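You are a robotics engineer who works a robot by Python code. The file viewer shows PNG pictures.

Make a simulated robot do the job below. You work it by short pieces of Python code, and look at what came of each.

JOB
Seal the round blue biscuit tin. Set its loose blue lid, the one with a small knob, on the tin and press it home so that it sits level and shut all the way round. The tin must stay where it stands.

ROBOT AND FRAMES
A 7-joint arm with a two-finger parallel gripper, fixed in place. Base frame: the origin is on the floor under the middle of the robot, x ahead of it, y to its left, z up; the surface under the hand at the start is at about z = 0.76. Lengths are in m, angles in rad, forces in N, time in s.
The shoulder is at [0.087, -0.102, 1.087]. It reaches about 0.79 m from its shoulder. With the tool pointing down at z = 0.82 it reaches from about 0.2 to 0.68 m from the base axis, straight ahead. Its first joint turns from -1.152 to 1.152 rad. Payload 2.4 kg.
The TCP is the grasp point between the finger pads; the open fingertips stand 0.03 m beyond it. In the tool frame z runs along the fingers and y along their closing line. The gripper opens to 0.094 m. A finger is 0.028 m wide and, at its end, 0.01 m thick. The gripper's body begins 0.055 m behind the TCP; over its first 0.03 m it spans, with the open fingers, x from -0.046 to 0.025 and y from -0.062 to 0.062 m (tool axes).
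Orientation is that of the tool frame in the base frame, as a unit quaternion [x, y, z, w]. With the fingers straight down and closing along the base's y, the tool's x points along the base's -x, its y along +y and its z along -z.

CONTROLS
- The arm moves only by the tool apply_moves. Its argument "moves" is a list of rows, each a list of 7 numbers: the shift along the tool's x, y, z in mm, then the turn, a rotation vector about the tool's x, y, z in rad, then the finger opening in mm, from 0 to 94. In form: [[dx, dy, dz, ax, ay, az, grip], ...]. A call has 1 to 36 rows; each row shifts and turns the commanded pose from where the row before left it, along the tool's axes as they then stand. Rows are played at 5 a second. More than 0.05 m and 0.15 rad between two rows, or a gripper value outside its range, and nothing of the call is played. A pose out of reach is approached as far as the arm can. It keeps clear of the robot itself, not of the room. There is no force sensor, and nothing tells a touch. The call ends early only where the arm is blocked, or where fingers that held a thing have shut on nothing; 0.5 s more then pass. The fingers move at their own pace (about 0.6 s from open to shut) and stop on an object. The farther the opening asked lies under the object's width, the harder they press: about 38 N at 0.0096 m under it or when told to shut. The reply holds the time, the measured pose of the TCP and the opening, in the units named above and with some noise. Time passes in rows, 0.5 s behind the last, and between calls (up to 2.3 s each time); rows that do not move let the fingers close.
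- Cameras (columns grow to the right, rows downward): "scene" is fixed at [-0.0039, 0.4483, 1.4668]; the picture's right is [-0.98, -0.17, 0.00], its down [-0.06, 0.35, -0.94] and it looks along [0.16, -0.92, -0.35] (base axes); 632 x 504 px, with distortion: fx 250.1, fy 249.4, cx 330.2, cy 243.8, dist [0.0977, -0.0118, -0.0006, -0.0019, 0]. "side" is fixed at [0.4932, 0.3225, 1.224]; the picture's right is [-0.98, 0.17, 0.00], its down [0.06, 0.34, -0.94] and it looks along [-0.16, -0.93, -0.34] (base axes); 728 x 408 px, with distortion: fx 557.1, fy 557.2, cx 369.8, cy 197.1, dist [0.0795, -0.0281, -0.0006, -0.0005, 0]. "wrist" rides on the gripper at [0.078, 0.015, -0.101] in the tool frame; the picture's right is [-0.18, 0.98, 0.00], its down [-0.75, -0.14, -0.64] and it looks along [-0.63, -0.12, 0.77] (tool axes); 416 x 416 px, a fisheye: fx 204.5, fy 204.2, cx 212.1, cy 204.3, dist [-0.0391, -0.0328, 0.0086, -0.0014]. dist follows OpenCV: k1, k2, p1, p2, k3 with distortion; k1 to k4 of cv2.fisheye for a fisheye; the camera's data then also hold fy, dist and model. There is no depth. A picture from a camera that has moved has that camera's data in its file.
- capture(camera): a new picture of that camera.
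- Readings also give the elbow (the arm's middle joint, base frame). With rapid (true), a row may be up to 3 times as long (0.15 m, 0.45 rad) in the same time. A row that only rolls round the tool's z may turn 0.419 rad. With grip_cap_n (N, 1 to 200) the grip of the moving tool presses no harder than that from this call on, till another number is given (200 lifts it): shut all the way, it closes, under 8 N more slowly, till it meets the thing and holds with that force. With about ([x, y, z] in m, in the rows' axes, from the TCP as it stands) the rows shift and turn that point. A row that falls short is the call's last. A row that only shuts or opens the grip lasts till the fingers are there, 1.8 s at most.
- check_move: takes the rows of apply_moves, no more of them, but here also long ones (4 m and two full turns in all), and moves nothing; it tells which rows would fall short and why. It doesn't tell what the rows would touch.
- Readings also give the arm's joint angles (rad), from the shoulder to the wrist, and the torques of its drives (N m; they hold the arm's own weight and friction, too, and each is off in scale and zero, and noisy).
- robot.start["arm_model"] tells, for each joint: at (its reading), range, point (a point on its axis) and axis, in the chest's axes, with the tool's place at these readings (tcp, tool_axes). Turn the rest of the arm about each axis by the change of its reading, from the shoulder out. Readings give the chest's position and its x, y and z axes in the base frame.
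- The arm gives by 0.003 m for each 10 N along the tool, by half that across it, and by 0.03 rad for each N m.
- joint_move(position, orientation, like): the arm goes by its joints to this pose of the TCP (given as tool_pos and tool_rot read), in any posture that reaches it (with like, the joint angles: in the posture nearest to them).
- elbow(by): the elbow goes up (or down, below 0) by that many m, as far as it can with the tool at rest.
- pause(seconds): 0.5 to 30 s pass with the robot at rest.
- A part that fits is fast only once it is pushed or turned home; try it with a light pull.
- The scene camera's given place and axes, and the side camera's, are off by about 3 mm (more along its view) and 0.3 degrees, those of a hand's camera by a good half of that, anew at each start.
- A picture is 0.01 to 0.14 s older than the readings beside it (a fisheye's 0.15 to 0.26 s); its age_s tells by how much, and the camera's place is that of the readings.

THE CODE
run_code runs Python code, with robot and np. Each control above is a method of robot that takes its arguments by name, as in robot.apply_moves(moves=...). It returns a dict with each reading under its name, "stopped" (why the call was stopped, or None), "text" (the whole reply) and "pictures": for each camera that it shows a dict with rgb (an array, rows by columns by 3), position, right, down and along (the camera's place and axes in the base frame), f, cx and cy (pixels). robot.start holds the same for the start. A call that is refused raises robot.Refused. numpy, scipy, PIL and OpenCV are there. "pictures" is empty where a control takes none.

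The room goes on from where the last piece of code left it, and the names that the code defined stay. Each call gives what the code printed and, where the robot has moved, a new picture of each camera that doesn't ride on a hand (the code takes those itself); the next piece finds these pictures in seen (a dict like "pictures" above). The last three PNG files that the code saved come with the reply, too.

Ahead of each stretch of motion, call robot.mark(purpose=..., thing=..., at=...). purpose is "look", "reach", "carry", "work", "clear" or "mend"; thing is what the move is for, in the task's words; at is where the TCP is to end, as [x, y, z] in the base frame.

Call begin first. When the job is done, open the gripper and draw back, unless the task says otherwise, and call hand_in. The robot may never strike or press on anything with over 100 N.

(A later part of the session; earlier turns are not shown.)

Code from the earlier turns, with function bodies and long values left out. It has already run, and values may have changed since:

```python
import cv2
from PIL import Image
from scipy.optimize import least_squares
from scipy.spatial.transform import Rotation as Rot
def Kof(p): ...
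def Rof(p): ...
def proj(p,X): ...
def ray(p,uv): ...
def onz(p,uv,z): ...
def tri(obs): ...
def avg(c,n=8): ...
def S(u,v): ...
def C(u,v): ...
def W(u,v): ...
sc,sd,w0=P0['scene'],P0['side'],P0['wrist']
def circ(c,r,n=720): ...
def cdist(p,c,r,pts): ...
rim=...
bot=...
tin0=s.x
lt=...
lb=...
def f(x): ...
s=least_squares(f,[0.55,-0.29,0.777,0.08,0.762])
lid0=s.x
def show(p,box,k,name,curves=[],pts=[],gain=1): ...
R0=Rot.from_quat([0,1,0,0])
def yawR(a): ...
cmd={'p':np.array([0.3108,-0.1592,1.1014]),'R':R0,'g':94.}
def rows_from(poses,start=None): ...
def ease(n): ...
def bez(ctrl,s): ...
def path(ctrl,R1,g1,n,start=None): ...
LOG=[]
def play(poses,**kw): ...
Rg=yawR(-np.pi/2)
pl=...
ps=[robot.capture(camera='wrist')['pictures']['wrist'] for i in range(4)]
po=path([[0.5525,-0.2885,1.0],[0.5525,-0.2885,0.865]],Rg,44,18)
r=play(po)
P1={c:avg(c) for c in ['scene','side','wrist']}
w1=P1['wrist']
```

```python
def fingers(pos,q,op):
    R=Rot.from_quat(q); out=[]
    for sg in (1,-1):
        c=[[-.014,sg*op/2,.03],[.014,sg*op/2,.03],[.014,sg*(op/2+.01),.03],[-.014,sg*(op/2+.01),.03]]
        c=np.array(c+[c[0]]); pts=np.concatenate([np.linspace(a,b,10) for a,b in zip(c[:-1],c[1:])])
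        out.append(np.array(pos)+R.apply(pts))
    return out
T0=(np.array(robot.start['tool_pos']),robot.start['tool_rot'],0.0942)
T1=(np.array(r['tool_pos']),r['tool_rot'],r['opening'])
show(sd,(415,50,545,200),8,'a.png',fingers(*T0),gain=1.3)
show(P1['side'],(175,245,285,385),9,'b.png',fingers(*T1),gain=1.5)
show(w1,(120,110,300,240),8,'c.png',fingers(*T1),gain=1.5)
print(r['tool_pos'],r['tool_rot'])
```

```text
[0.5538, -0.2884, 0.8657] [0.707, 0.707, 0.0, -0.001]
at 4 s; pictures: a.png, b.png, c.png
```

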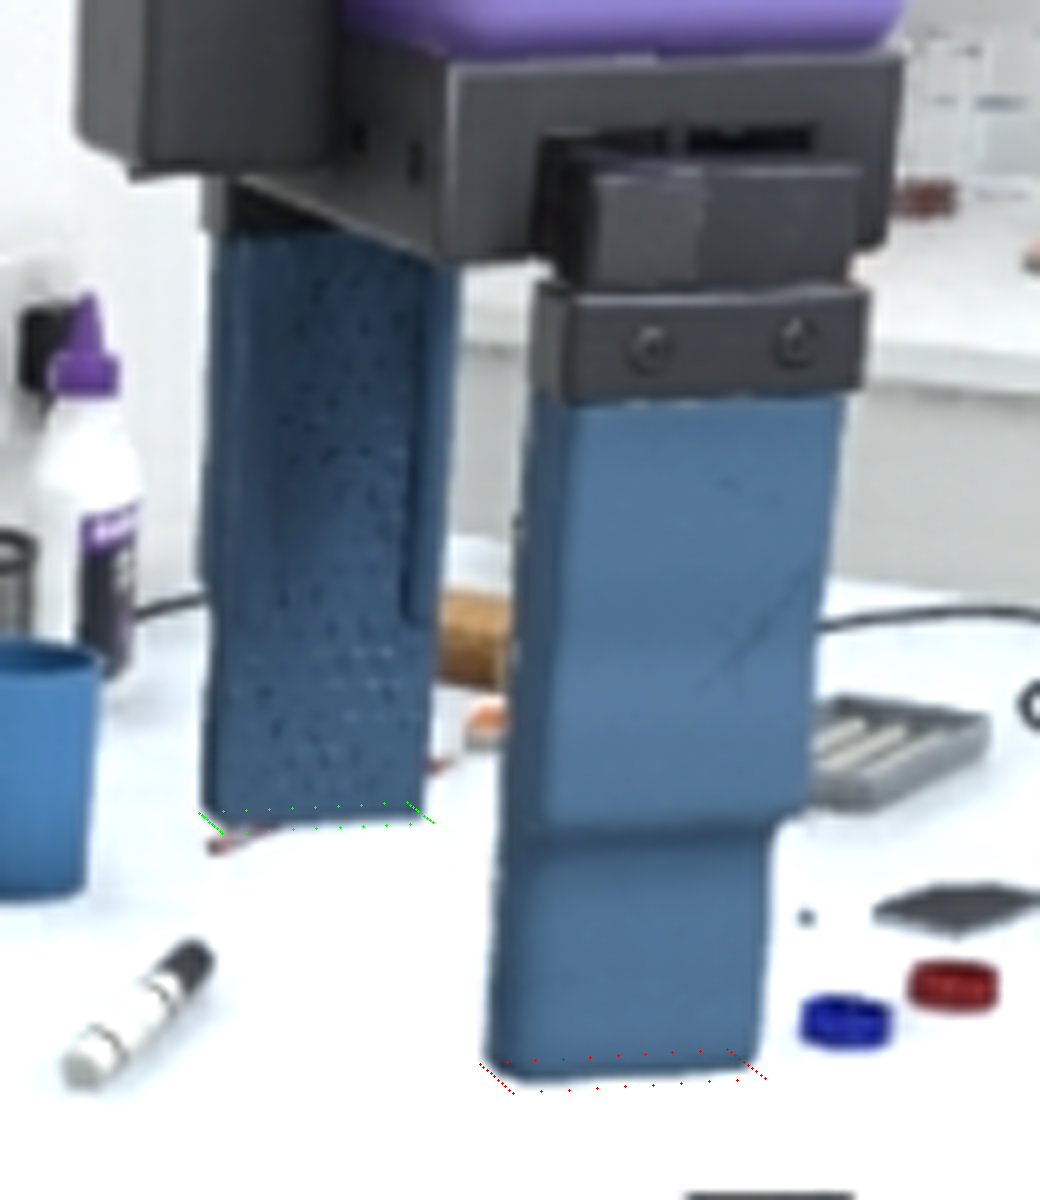

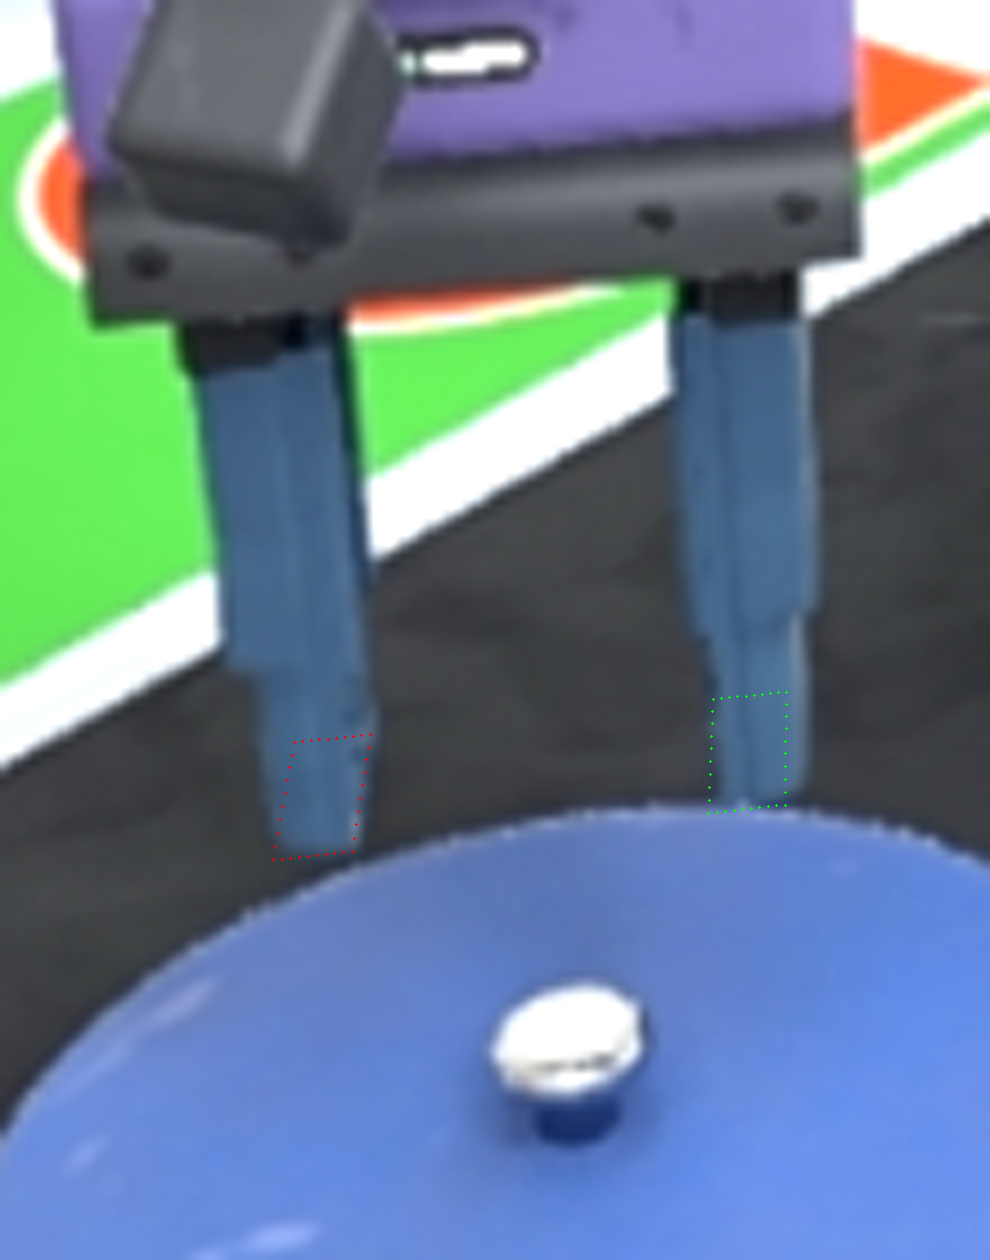

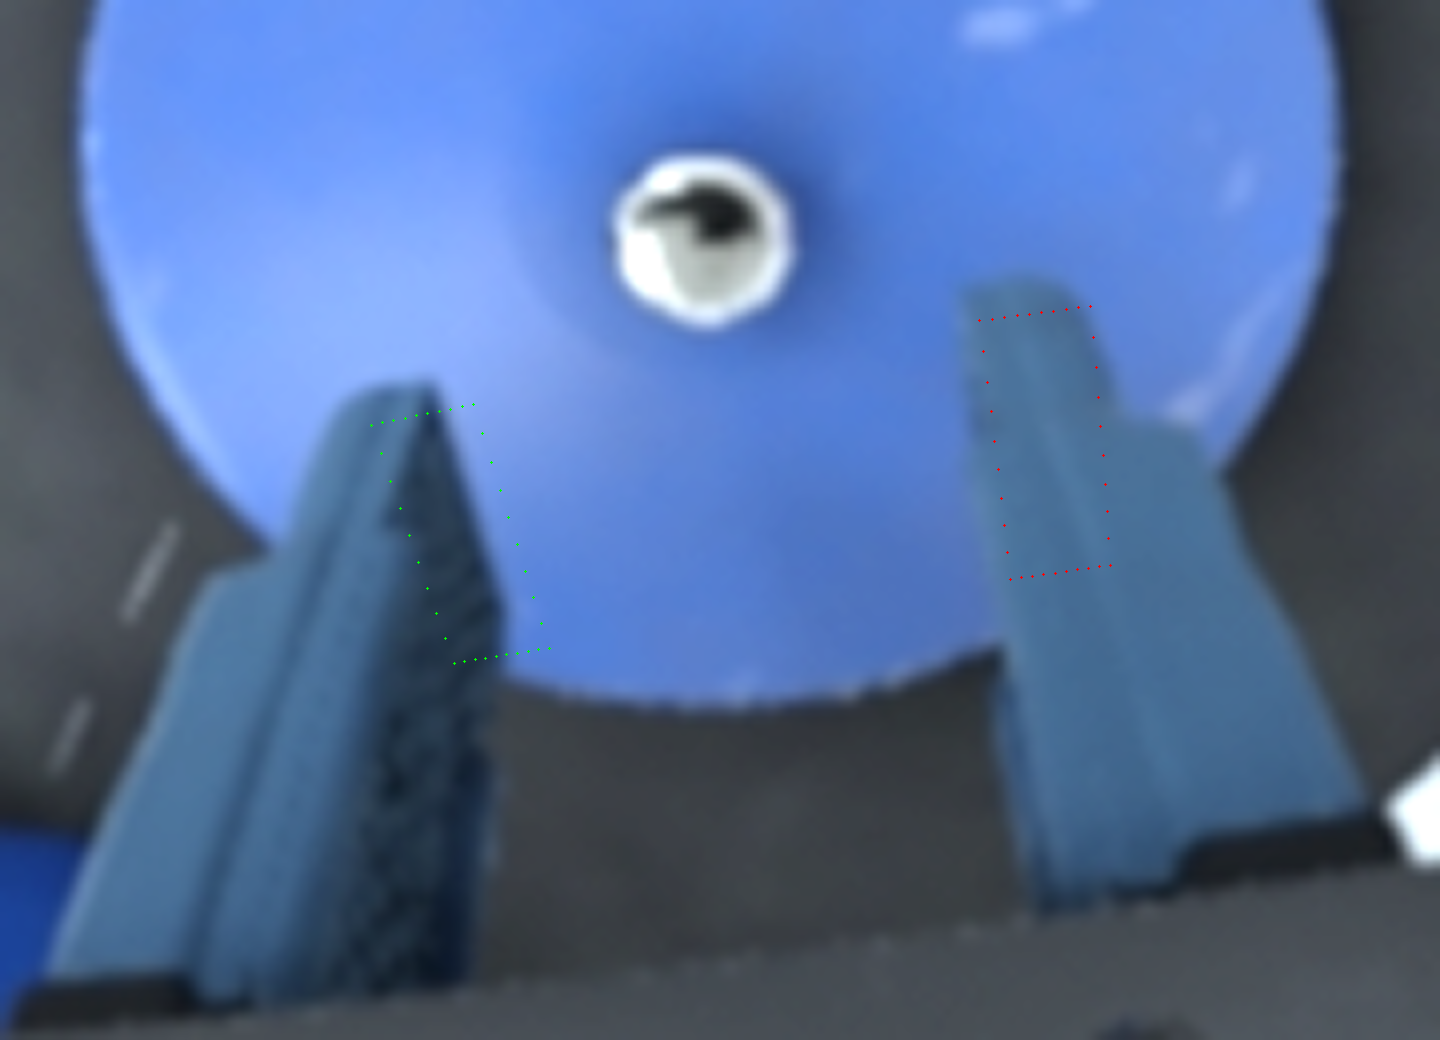

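```python
def mosaic(items,name,h=10,k=14,ncol=5,gain=1.2):
    tiles=[]
    for lab,p,uv in items:
        uv=np.array(uv,float); n=(2*h)*k
        M=np.array([[1/k,0,uv[0]-h],[0,1/k,uv[1]-h]])
        t=cv2.warpAffine(p['rgbf'],M,(n,n),flags=cv2.INTER_CUBIC|cv2.WARP_INVERSE_MAP)
        t=np.clip((t-t.min())/(t.max()-t.min())*255,0,255).astype(np.uint8)
        cv2.drawMarker(t,(h*k,h*k),(255,0,0),cv2.MARKER_CROSS,2*k,1)
        cv2.putText(t,lab,(3,14),0,0.5,(255,255,0),1); tiles.append(t)
    while len(tiles)%ncol: tiles.append(np.zeros_like(tiles[0]))
    Image.fromarray(np.vstack([np.hstack(tiles[i:i+ncol]) for i in range(0,len(tiles),ncol)])).save(name)
def Z(box,k,u,v): return np.array([box[0]+(u+.5)/k-.5,box[1]+(v+.5)/k-.5])
sd1,sc1=P1['side'],P1['scene']
b=(175,245)
items=[('w scr -b',w1,W(289,770)),('w scr -a',w1,W(400,767)),('w scr +a',w1,W(790,730)),('w scr +b',w1,W(950,700)),
('s scr +b',sd1,Z(b,9,148,263)),('s scr -a',sd1,Z(b,9,656,217)),('s scr -b',sd1,Z(b,9,798,208)),
('w1 matFL',w1,W(1146,353)),('w1 matNR',w1,W(103,662)),('w1 gr1',w1,W(982,578)),('w1 gr2',w1,W(1096,699)),
('sd gr1',sd,(130,346)),('sd gr2',sd,(55,309)),('sd matNR',sd,(519,317)),('sd gr3',sd,S(765,273)),
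('sc gr1',sc,C(256,473)),('sc gr2',sc,C(167,293)),('sc gr3',sc,C(985,213)),('sc matFL',sc,(164,334)),('sc matNL',sc,(175,417)),('sc matFR',sc,C(1056,220)),
('sd matFR',sd,S(878,260)),('w0 matFR',w0,W(209,547)),('w0 matNR',w0,W(325,182)),('w0 gr3',w0,W(222,579))]
mosaic(items,'m.png')
for l,p,u in items: print(l,np.round(u,2))
```

```text
w scr -b [ 96.   256.33]
w scr -a [133.   255.33]
w scr +a [263. 243.]
w scr +b [316.33 233.  ]
s scr +b [191.   273.78]
s scr -a [247.44 268.67]
s scr -b [263.22 267.67]
w1 matFL [381.67 117.33]
w1 matNR [ 34.   220.33]
w1 gr1 [327.   192.33]
w1 gr2 [365.   232.67]
sd gr1 [130 346]
sd gr2 [ 55 309]
sd matNR [519 317]
sd gr3 [292.6 254.2]
sc gr1 [205.15 316.85]
sc gr2 [196.25 298.85]
sc gr3 [278.05 290.85]
sc matFL [164 334]
sc matNL [175 417]
sc matFR [285.15 291.55]
sd matFR [315.2 251.6]
w0 matFR [ 69.33 182.  ]
w0 matNR [108.    60.33]
w0 gr3 [ 73.67 192.67]
at 4 s; pictures: m.png
```

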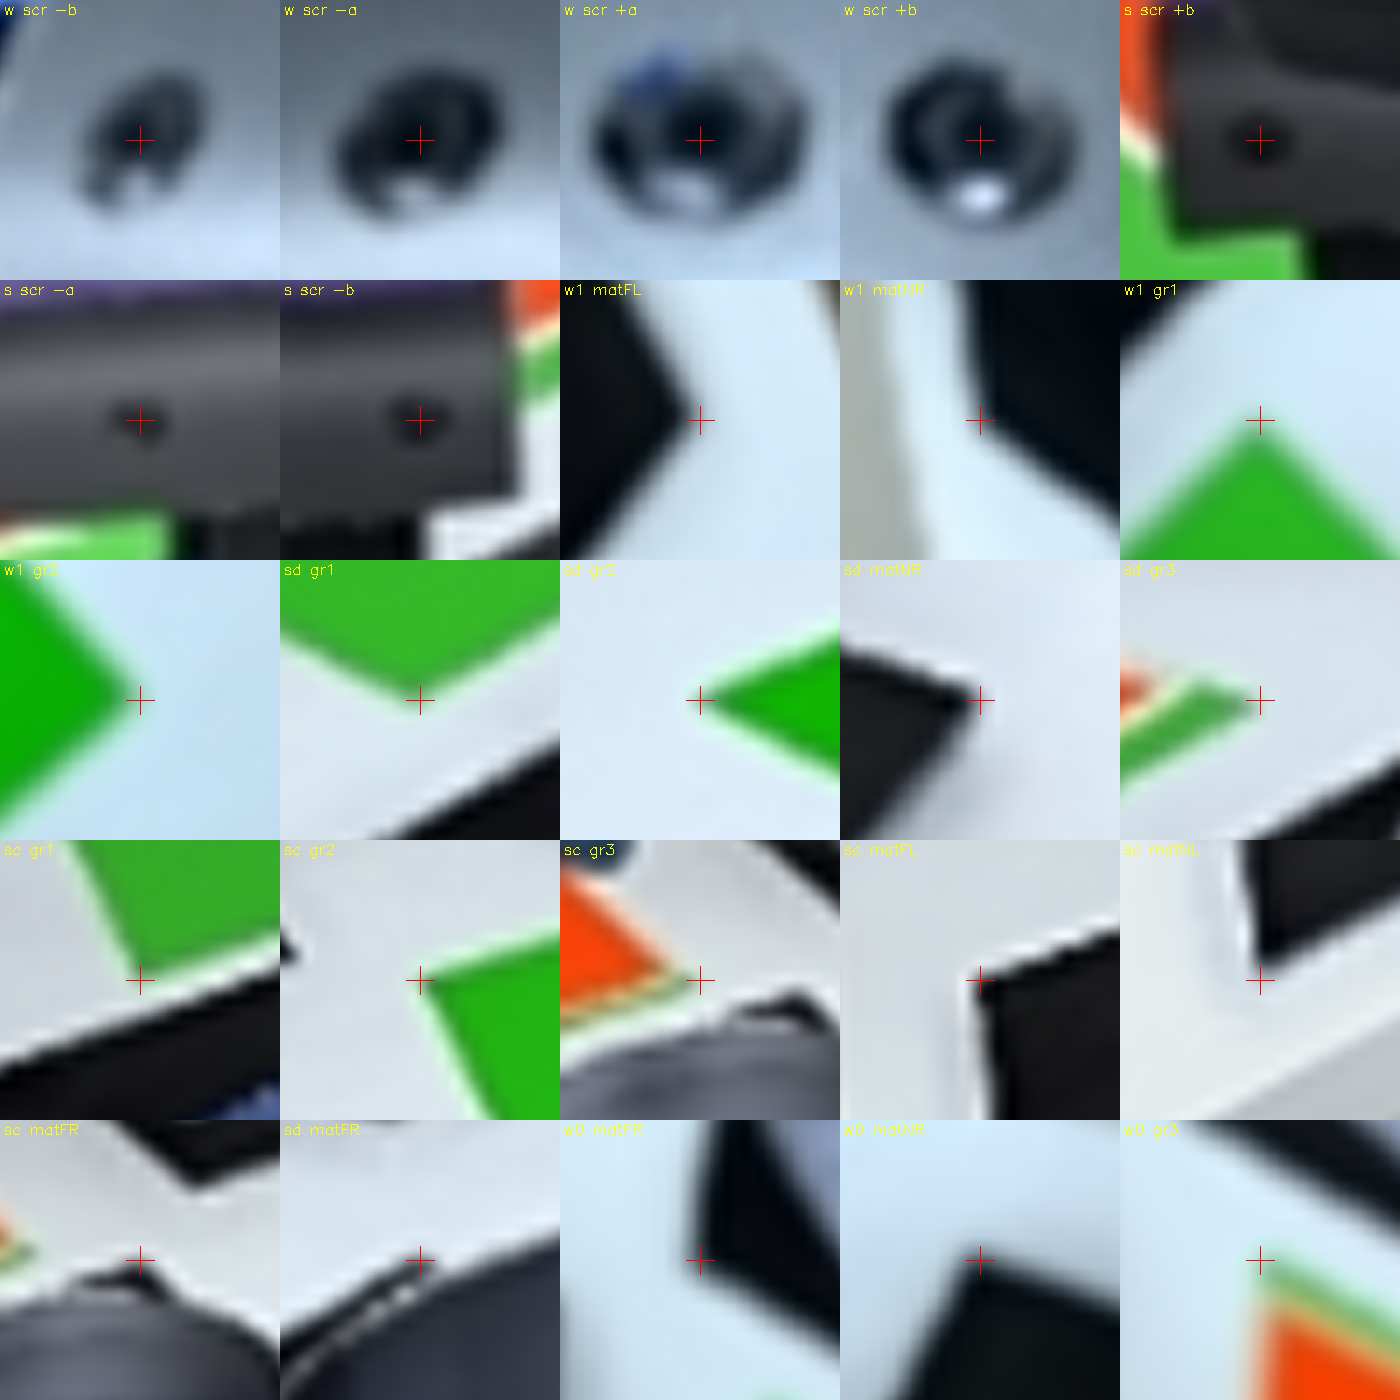

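```python
from scipy.ndimage import map_coordinates, gaussian_filter1d
def edges(p,c,r,angs,chan,sign,w=3.,pp=None,mode='edge'):
    # sign: +1 if chan rises going outward, -1 if it falls
    pp=pp or p
    a=np.radians(np.array(angs,float))
    X=lambda a:np.c_[c[0]+r*np.cos(a),c[1]+r*np.sin(a),np.full(len(a),c[2])]
    q=proj(pp,X(a)); t=proj(pp,X(a+1e-3))-q; t/=np.linalg.norm(t,axis=1)[:,None]
    n=np.c_[t[:,1],-t[:,0]]; cc=proj(pp,[c])[0]; n*=np.sign(((q-cc)*n).sum(1))[:,None]
    I=p['rgbf']@np.array(chan,float); s=np.arange(-w-2,w+2.01,0.05); out=[]
    for qi,ni in zip(q,n):
        xy=qi+s[:,None]*ni
        if xy.min()<0 or xy[:,0].max()>I.shape[1]-1 or xy[:,1].max()>I.shape[0]-1: continue
        v=map_coordinates(I,[xy[:,1],xy[:,0]],order=3)
        g=gaussian_filter1d(v,10,order=1)*sign if mode=='edge' else -gaussian_filter1d(v,12,order=2)
        g[np.abs(s)>w]=-1e9; i=g.argmax()
        if abs(s[i])<w-0.1: out.append(xy[i])
    return np.array(out)
ar=np.arange
Bm=[-0.5,0,1]; L=[.3,.5,.2]; RG=[.5,.5,0]
# lid in w1: first guess from clicks
pts=[W(*x) for x in [(625,165),(390,375),(863,380),(630,594)]]
s=least_squares(lambda x:cdist(w1,[x[0],x[1],0.777],x[2],pts),[0.55,-0.28,0.08]); print(s.x)
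E=[] # (view, object circle, points)
E.append(('w1','lt',edges(w1,[s.x[0],s.x[1],.777],s.x[2],np.r_[ar(-45,205,6),ar(240,285,6)],Bm,-1)))
E.append(('w0','lt',edges(w0,lid0[:3],lid0[3],ar(-65,85,10),Bm,-1)))
E.append(('w0','lb',edges(w0,[*lid0[:2],lid0[4]],lid0[3],ar(110,225,10),Bm,-1)))
E.append(('sd','lt',edges(sd,lid0[:3],lid0[3],ar(-170,5,6),Bm,-1)))
E.append(('sd','lb',edges(sd,[*lid0[:2],lid0[4]],lid0[3],ar(125,175,6),Bm,-1)))
E.append(('sc','lt',edges(sc,lid0[:3],lid0[3],ar(-140,30,10),Bm,-1,2.5)))
E.append(('sc','lb',edges(sc,[*lid0[:2],lid0[4]],lid0[3],ar(55,200,10),Bm,-1,2.5)))
tb=[*tin0[:2],tin0[4]]
E.append(('sd','tri',edges(sd,tin0[:3],tin0[3],ar(-180,-55,6),L,1)))
E.append(('sd','tr',edges(sd,tin0[:3],tin0[3],ar(40,125,6),RG,-1,2)))
E.append(('sd','trm',edges(sd,tin0[:3],tin0[3],np.r_[ar(-50,25,6)],L,-1,2,mode='ridge')))
E.append(('sd','tb',edges(sd,tb,tin0[3],ar(15,155,8),Bm,-1)))
E.append(('sc','tr',edges(sc,tin0[:3],tin0[3],ar(75,160,10),RG,-1,2)))
E.append(('sc','tb',edges(sc,tb,tin0[3],ar(45,185,10),Bm,-1,2)))
E.append(('w0','tr',edges(w0,tin0[:3],tin0[3],np.r_[ar(65,170,8),ar(-95,0,8)],RG,-1,2.5)))
E.append(('w0','tb',edges(w0,tb,tin0[3],ar(70,180,8),Bm,-1,2.5)))
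E.append(('w1','tb',edges(w1,tb,tin0[3],ar(25,115,8),Bm,-1,7)))
V={'w0':w0,'w1':w1,'sd':sd,'sc':sc}
allp=lambda v:np.concatenate([e[2] for e in E if e[0]==v])
show(sd,(160,235,415,408),6,'a.png',pts=allp('sd'))
show(w0,(60,115,225,230),9,'b.png',pts=allp('w0'))
show(w1,(70,40,310,260),6,'c.png',pts=allp('w1'))
```

```text
[ 0.55010963 -0.27858269  0.08019129]
at 4 s; pictures: a.png, b.png, c.png
```

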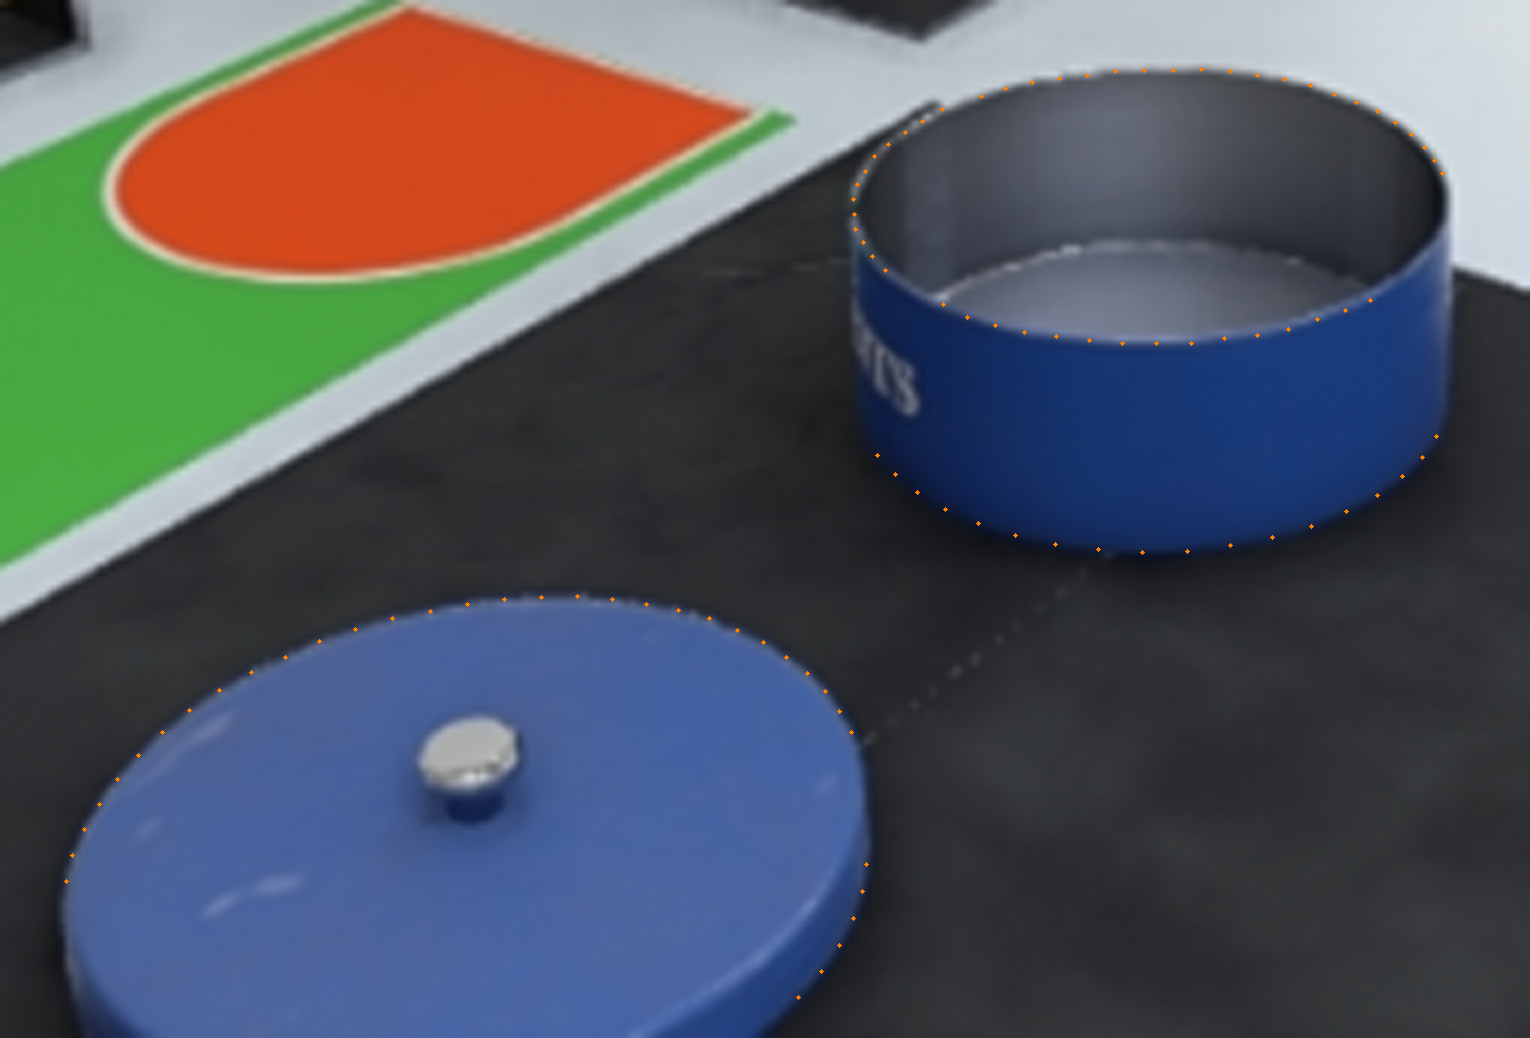

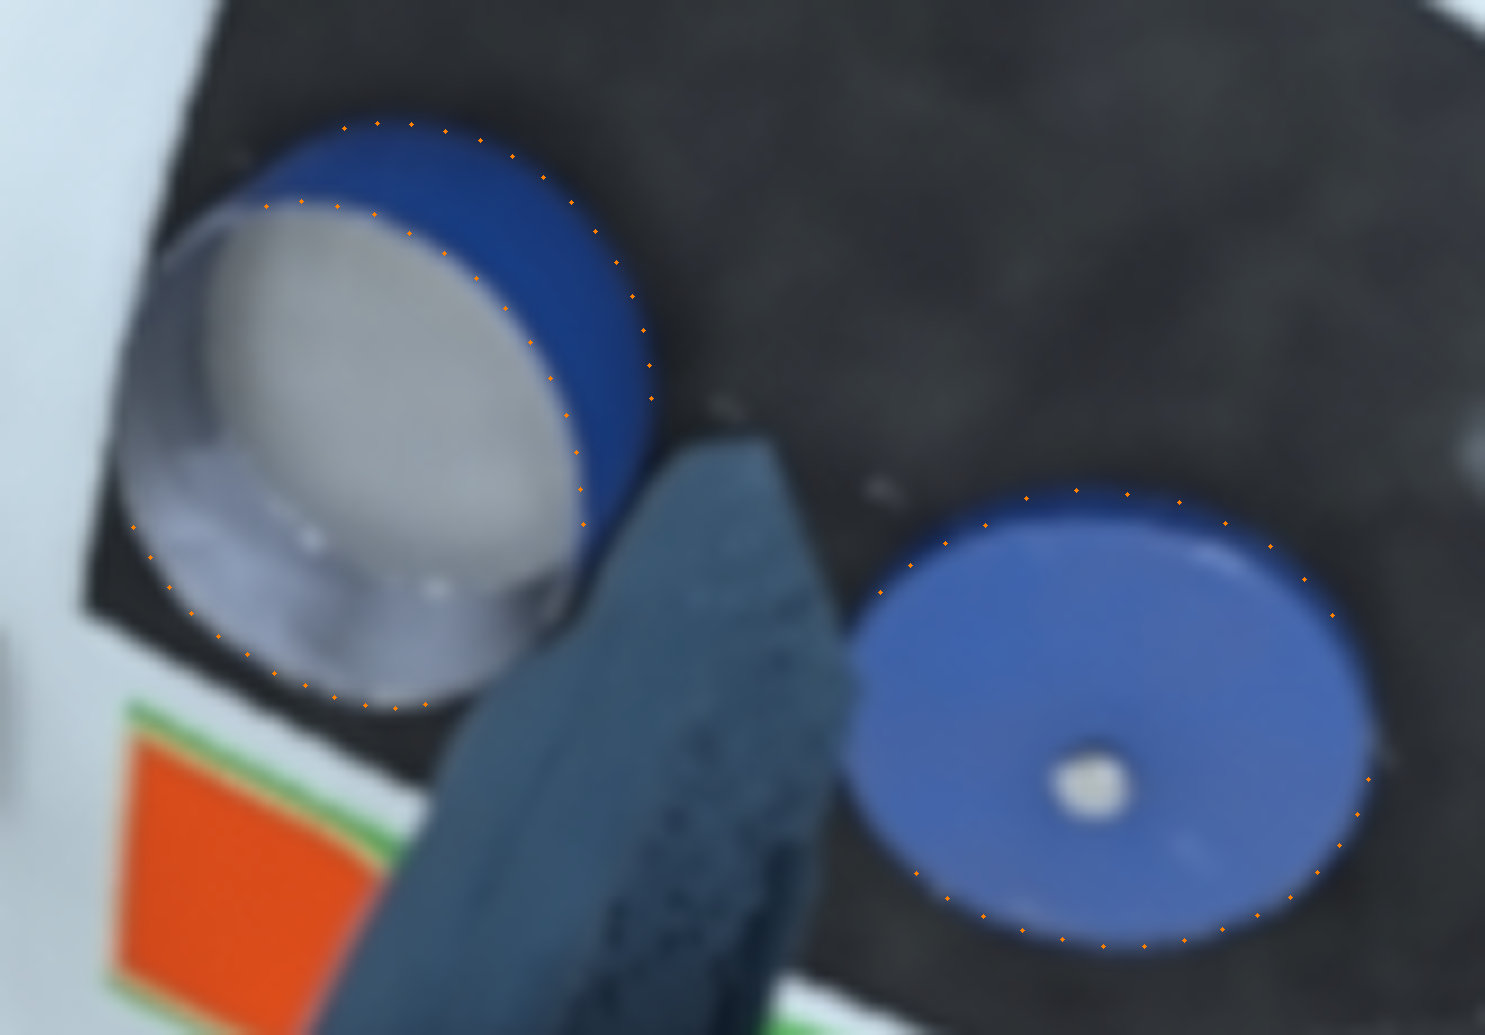

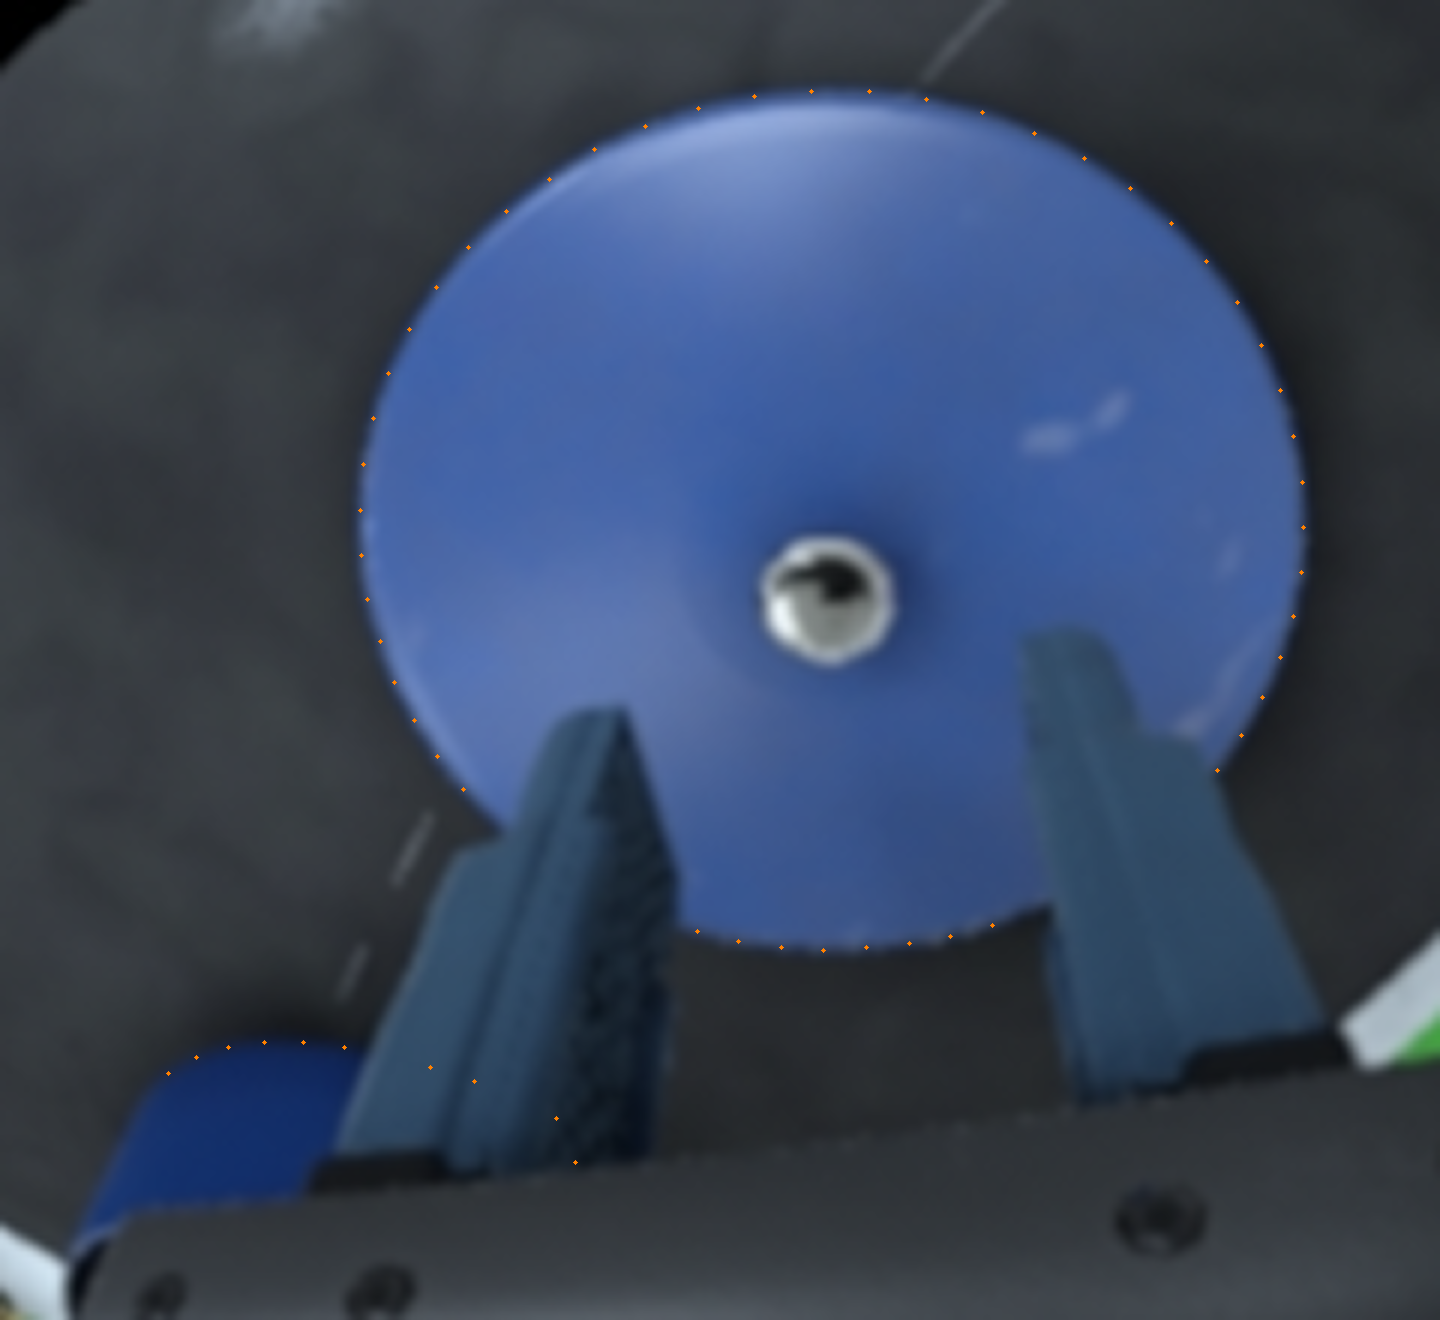

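```python
e=E[-1]; E[-1]=(e[0],e[1],e[2][e[2][:,0]<130])
TT={0:T0,1:T1}; WV={0:w0,1:w1}
def setup_mount():
    global Mp,MR,TP
    ps=[];Rs=[]
    for k in WV:
        R=Rot.from_quat(TT[k][1]); ps.append(R.inv().apply(WV[k]['position']-TT[k][0])); Rs.append((R.inv()*Rot.from_matrix(Rof(WV[k]).T)).as_quat())
    Mp=np.mean(ps,0); MR=Rot.from_quat(Rs).mean(); TP={}
    print(np.round(ps,4))
    for k in WV:
        R2=Rot.from_matrix(Rof(WV[k]).T)*MR.inv(); p2=WV[k]['position']-R2.apply(Mp)
        TP[k]=((p2+TT[k][0])/2,Rot.from_quat([R2.as_quat(),Rot.from_quat(TT[k][1]).as_quat()]).mean())
setup_mount()
D={l:np.array(u,float) for l,p,u in items}
PT=[('w1','matFL',D['w1 matFL']+[0,-.3]),('sc','matFL',D['sc matFL']+[-.6,.3]),('w1','matNR',D['w1 matNR']+[0,.2]),('sd','matNR',D['sd matNR']+[.5,-.5]),('w0','matNR',D['w0 matNR']+[-.7,-.4]),
('w1','gr1',D['w1 gr1']+[-.1,-.2]),('sd','gr1',D['sd gr1']+[-.4,.3]),('sc','gr1',D['sc gr1']+[0,.1]),('w1','gr2',D['w1 gr2']+[.1,-.3]),('sd','gr2',D['sd gr2']+[0,.1]),('sc','gr2',D['sc gr2']),
('sd','gr3',D['sd gr3']+[0,.4]),('sc','gr3',D['sc gr3']),('w0','gr3',D['w0 gr3']+[-.2,-.6]),('sc','matFR',D['sc matFR']+[0,.2]),('sd','matFR',D['sd matFR']+[0,-.3]),('w0','matFR',D['w0 matFR']+[-.4,.2])]
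# finger corners: (view, stop, sx, sy, uv)
FC=[('w1',1,1,-1,Z((120,110),8,434,378)),('w1',1,-1,-1,Z((120,110),8,507,612)),('w1',1,1,1,Z((120,110),8,957,283)),
('w0',0,1,-1,Z((60,115),9,770,433)),('w0',0,-1,-1,Z((60,115),9,860,683)),('w0',0,1,1,W(820,425)),
('sd',0,-1,-1,Z((415,50),8,220,829)),('sd',0,1,-1,Z((415,50),8,424,819)),('sd',1,1,1,Z(b,9,361,850)),('sd',1,-1,1,Z(b,9,380,728)),('sd',1,1,-1,Z(b,9,723,808))]
SCW=[('w1',1,'b',-1,D['w scr -b']+[.1,.1]),('w1',1,'a',-1,D['w scr -a']+[-.1,.2]),('w1',1,'a',1,D['w scr +a']+[0,-.2]),('w1',1,'b',1,D['w scr +b']),('sd',1,'b',1,D['s scr +b']),('sd',1,'a',-1,D['s scr -a']),('sd',1,'b',-1,D['s scr -b'])]
PAR={} # name:(prior mean, sigma)
def par(n,m,s): m=np.atleast_1d(np.array(m,float)); PAR[n]=(m,np.ones(len(m))*s)
for c in ['sd','sc']: par(c,np.zeros(6),np.array([.003,.003,.005,.005,.005,.005]))
par('wm',np.zeros(6),np.array([.002,.002,.003,.0035,.0035,.0035]))
for k in WV: par('t%d'%k,np.zeros(6),np.array([.0004]*3+[.0015]*3))
par('lid',[.552,-.283],.05);par('tin',[.384,-.455],.05);par('zm',.762,.02);par('zt',.002,.001);par('lh',.016,.02);par('th',.058,.02);par('lr',.08,.02);par('tr',.078,.02)
par('lbev',.0005,.0005);par('tbev',.0007,.0007);par('wall',.001,.0005)
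for n in set(x[1] for x in PT):
    v,_,uv=[x for x in PT if x[1]==n][0]; par(n,onz(V[v],uv,.762)[0,:2],.1)
par('fing',[.0137,0,.0298],np.array([.0004,.0007,.0003])); par('scr',[.025,.024,.043,-.065],np.array([.002,.02,.02,.02]))
def withpose(p,pos,Rc): # Rc: camera->base
    q=dict(p); M=Rc.as_matrix(); q.update(position=pos,right=M[:,0],down=M[:,1],along=M[:,2]); return q
def tool(x,k): d=x['t%d'%k]; return TP[k][0]+d[:3],Rot.from_rotvec(d[3:])*TP[k][1]
def cams(x):
    o={}
    for c in ['sd','sc']:
        R=Rot.from_matrix(Rof(V[c]).T); o[c]=withpose(V[c],V[c]['position']+R.apply(x[c][:3]),R*Rot.from_rotvec(x[c][3:]))
    for k in WV:
        p,R=tool(x,k); o['w%d'%k]=withpose(WV[k],p+R.apply(Mp+MR.apply(x['wm'][:3])),R*MR*Rot.from_rotvec(x['wm'][3:]))
    return o
def circs(x):
    zm=x['zm'][0]; zr=zm+x['th'][0]; tr=x['tr'][0]
    return {'lt':([*x['lid'],zm+x['lh'][0]-x['lbev'][0]],x['lr'][0]),'lb':([*x['lid'],zm],x['lr'][0]),'tr':([*x['tin'],zr],tr),'tri':([*x['tin'],zr],tr-x['wall'][0]/2),'trm':([*x['tin'],zr],tr-x['wall'][0]/2),'tb':([*x['tin'],zm+x['tbev'][0]],tr)}
def cd(p,c,r,pts,R=None):
    # fast: intersect with plane, then pixel-normal distance
    c=np.array(c,float); M=np.eye(3) if R is None else R.as_matrix()
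    d=ray(p,pts)@M; o=(p['position']-c)@M; X=o+d*(-o[2]/d[:,2])[:,None]; a=np.arctan2(X[:,1],X[:,0])
    F=lambda a:proj(p,c+np.c_[r*np.cos(a),r*np.sin(a),0*a]@M.T)
    for i in range(2):
        q=F(a); t=(F(a+1e-4)-q)/1e-4; e=pts-q; n=np.linalg.norm(t,axis=1); a=a+np.clip((e*t).sum(1)/n**2,-.1,.1)
    return (e[:,0]*t[:,1]-e[:,1]*t[:,0])/n
EXTRA=[]
def resid(x,verbose=False):
    cm=cams(x); cs=circs(x); out=[]
    def add(lab,e,s):
        e=np.ravel(e); out.append(e/s)
        if verbose: print(lab,np.round(e,2) if len(e)<3 else 'n %d mean %.2f sd %.2f'%(len(e),e.mean(),e.std()))
    for v,o,pts in E: add((v,o),cd(cm[v],*cs[o],pts),0.2*np.sqrt(max(1,len(pts)/4)))
    for v,n,uv in PT: add((v,n),proj(cm[v],[*x[n],x['zm'][0]-(x['zt'][0] if n[0]=='g' else 0)])[0]-uv,.45)
    for v,k,sx,sy,uv in FC:
        p,R=tool(x,k); f=x['fing']; add((v,k,sx,sy),proj(cm[v],p+R.apply([sx*f[0],sy*(TT[k][2]/2+f[1]),f[2]]))[0]-uv,.6)
    for v,k,ab,sy,uv in SCW:
        p,R=tool(x,k); f=x['scr']; add((v,k,ab,sy),proj(cm[v],p+R.apply([f[0],sy*f[1 if ab=='a' else 2],f[3]]))[0]-uv,.35)
    for g in EXTRA: g(x,cm,add)
    for n,(m,s) in PAR.items(): out.append((x[n]-m)/s)
    return np.concatenate(out)
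def solve(x0=None,verbose=True):
    names=list(PAR); idx=np.cumsum([0]+[len(PAR[n][0]) for n in names])
    un=lambda v:{n:v[idx[i]:idx[i+1]]*1e-3 for i,n in enumerate(names)}
    v0=np.concatenate([(x0[n] if x0 and n in x0 else PAR[n][0]) for n in names])*1e3
    s=least_squares(lambda v:resid(un(v)),v0,loss='soft_l1',f_scale=2,max_nfev=15,diff_step=None,ftol=1e-5)
    x=un(s.x); sg=un(np.sqrt(np.diag(np.linalg.inv(s.jac.T@s.jac))))
    resid(x,verbose); print('cost',s.cost)
    for n in names: print(n,np.round(x[n]*1e3,1),'+-',np.round(sg[n]*1e3,1))
    return x
X=solve()
```

```text
[[ 0.0768  0.0133 -0.1019]
 [ 0.0762  0.0135 -0.1012]]
('w1', 'lt') n 49 mean 0.09 sd 0.13
('w0', 'lt') n 15 mean 0.00 sd 0.14
('w0', 'lb') n 12 mean 0.11 sd 0.54
('sd', 'lt') n 30 mean -0.09 sd 0.24
('sd', 'lb') n 6 mean -0.08 sd 0.19
('sc', 'lt') n 17 mean 0.00 sd 0.15
('sc', 'lb') n 12 mean 0.27 sd 0.75
('sd', 'tri') n 21 mean 0.16 sd 0.19
('sd', 'tr') n 15 mean 0.06 sd 0.30
('sd', 'trm') n 13 mean -0.04 sd 0.15
('sd', 'tb') n 18 mean 0.10 sd 0.12
('sc', 'tr') n 9 mean -0.09 sd 0.09
('sc', 'tb') n 14 mean 0.05 sd 0.06
('w0', 'tr') n 26 mean -0.21 sd 0.20
('w0', 'tb') n 14 mean -0.01 sd 0.08
('w1', 'tb') n 6 mean -0.07 sd 0.04
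('w1', 'matFL') [ 0.26 -0.21]
('sc', 'matFL') [ 0.41 -0.38]
('w1', 'matNR') [-0.59  0.26]
('sd', 'matNR') [-0.47 -0.13]
('w0', 'matNR') [ 0.12 -0.63]
('w1', 'gr1') [ 0.42 -0.13]
('sd', 'gr1') [ 0.24 -0.17]
('sc', 'gr1') [0.11 0.09]
('w1', 'gr2') [ 0.16 -0.13]
('sd', 'gr2') [ 0.01 -0.04]
('sc', 'gr2') [ 0.29 -0.07]
('sd', 'gr3') [ 0.18 -0.4 ]
('sc', 'gr3') [-0.13  0.48]
('w0', 'gr3') [0.24 0.28]
('sc', 'matFR') [0.12 0.15]
('sd', 'matFR') [-0.01  0.52]
('w0', 'matFR') [-0.6   0.29]
('w1', 1, 1, -1) [ 0.05 -0.36]
('w1', 1, -1, -1) [0.32 0.19]
('w1', 1, 1, 1) [-0.01  0.49]
('w0', 0, 1, -1) [-0.73  0.22]
('w0', 0, -1, -1) [0.57 0.5 ]
('w0', 0, 1, 1) [-1.03  0.2 ]
('sd', 0, -1, -1) [0.39 0.34]
('sd', 0, 1, -1) [0.42 0.25]
('sd', 1, 1, 1) [-0.59 -0.37]
('sd', 1, -1, 1) [-0.9   0.55]
('sd', 1, 1, -1) [ 0.1  -0.27]
('w1', 1, 'b', -1) [-0.06 -0.06]
('w1', 1, 'a', -1) [ 0.09 -0.06]
('w1', 1, 'a', 1) [ 0.06 -0.26]
('w1', 1, 'b', 1) [-0.16  0.07]
('sd', 1, 'b', 1) [-0.25 -0.38]
('sd', 1, 'a', -1) [-0.11 -0.24]
('sd', 1, 'b', -1) [ 0.14 -0.64]
cost 81.92737058923399
sd [-1.9 -0.3 -3.6 -0.4  2.6  1.2] +- [1.4 1.  1.3 1.5 2.1 1.3]
sc [-2.  -0.9 -1.6 -1.4  1.4 -0.6] +- [2.5 2.5 3.1 2.2 2.3 2.1]
wm [ 1.9  2.5  0.3 -4.9  6.8 -0.2] +- [0.2 0.4 0.7 1.9 1.8 1.5]
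t0 [-0.  -0.2 -0.   1.8  1.7 -1.9] +- [0.4 0.4 0.4 1.5 1.6 1.5]
t1 [-0.1  0.2  0.  -3.   0.8  2.9] +- [0.4 0.4 0.4 2.  1.3 1.8]
lid [ 552.6 -281.9] +- [0.5 0.6]
tin [ 385.  -451.8] +- [0.6 0.8]
zm [764.5] +- [0.8]
zt [3.5] +- [1.]
lh [16.9] +- [0.8]
th [59.5] +- [0.5]
lr [79.5] +- [0.3]
tr [78.3] +- [0.3]
lbev [0.5] +- [0.5]
tbev [2.2] +- [0.6]
wall [1.4] +- [0.5]
gr2 [ 838.7 -519. ] +- [1.6 2.2]
matNR [ 142.4 -361.5] +- [1.2 1.2]
gr3 [ 470.  -645.4] +- [1.2 2.5]
matFL [ 792.9 -271.7] +- [1.5 1.1]
gr1 [ 705.6 -393.7] +- [1.  1.5]
matFR [ 427.8 -640.8] +- [1.1 2.2]
fing [13.7  0.9 29.8] +- [0.2 0.2 0.3]
scr [ 24.4  21.8  39.7 -64.7] +- [0.6 0.2 0.3 0.6]
at 4 s; pictures: none, as the robot has not moved
```

```python
cm=cams(X); print(tool(X,1)[0])
print('knob top',tri([(cm['sd'],Z((215,345),25,578,365))]+[(cm['w1'],Z((120,110),8,706,247))]))
robot.mark(purpose='reach',thing='knob of the blue lid',at=[0.5526,-0.2819,0.8135])
r=play(path([[0.552,-0.282,0.84],[0.552,-0.282,0.8132]],Rg,44,6))
T2=(np.array(r['tool_pos']),r['tool_rot'],r['opening'])
P2={c:avg(c) for c in ['side','wrist']}
w2=P2['wrist']
show(w2,(0,0,416,416),3,'w2.png')
show(P2['side'],(160,280,315,408),9,'b.png',gain=1.3)
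```

```text
[ 0.55373266 -0.28835883  0.86552526]
knob top (array([ 0.55305998, -0.28232019,  0.79780227]), [array([ 0.12, -0.05]), array([ 0.15, -0.07])])
clock: 5.4
tool_pos: [0.5525, -0.2823, 0.8134]
tool_rot: [0.707, 0.708, 0.0, -0.001]
opening: 0.046
joint angles: [0.559, -0.11, 1.241, 1.147, -0.002, 0.756, 1.122]
joint torques: [-0.44, 0.1, -8.44, -2.81, 0.17, -0.03, -0.02]
elbow: [0.37, -0.1945, 1.1874]
joints allow a turn about the tool's z of: [1.92, -4.189]
chest position: [0.001, 0.0009, 1.119]
chest axes: [[1.0, 0.0, 0.0], [0.0, 1.0, 0.0], [0.0, 0.0, 1.0]]
cmd [ 0.552  -0.282   0.8132] err mm [ 0.5 -0.3  0.2] rot err (base) [0.0014 0.0014 0.0014]
at 5 s; pictures: scene, side, w2.png, b.png
```

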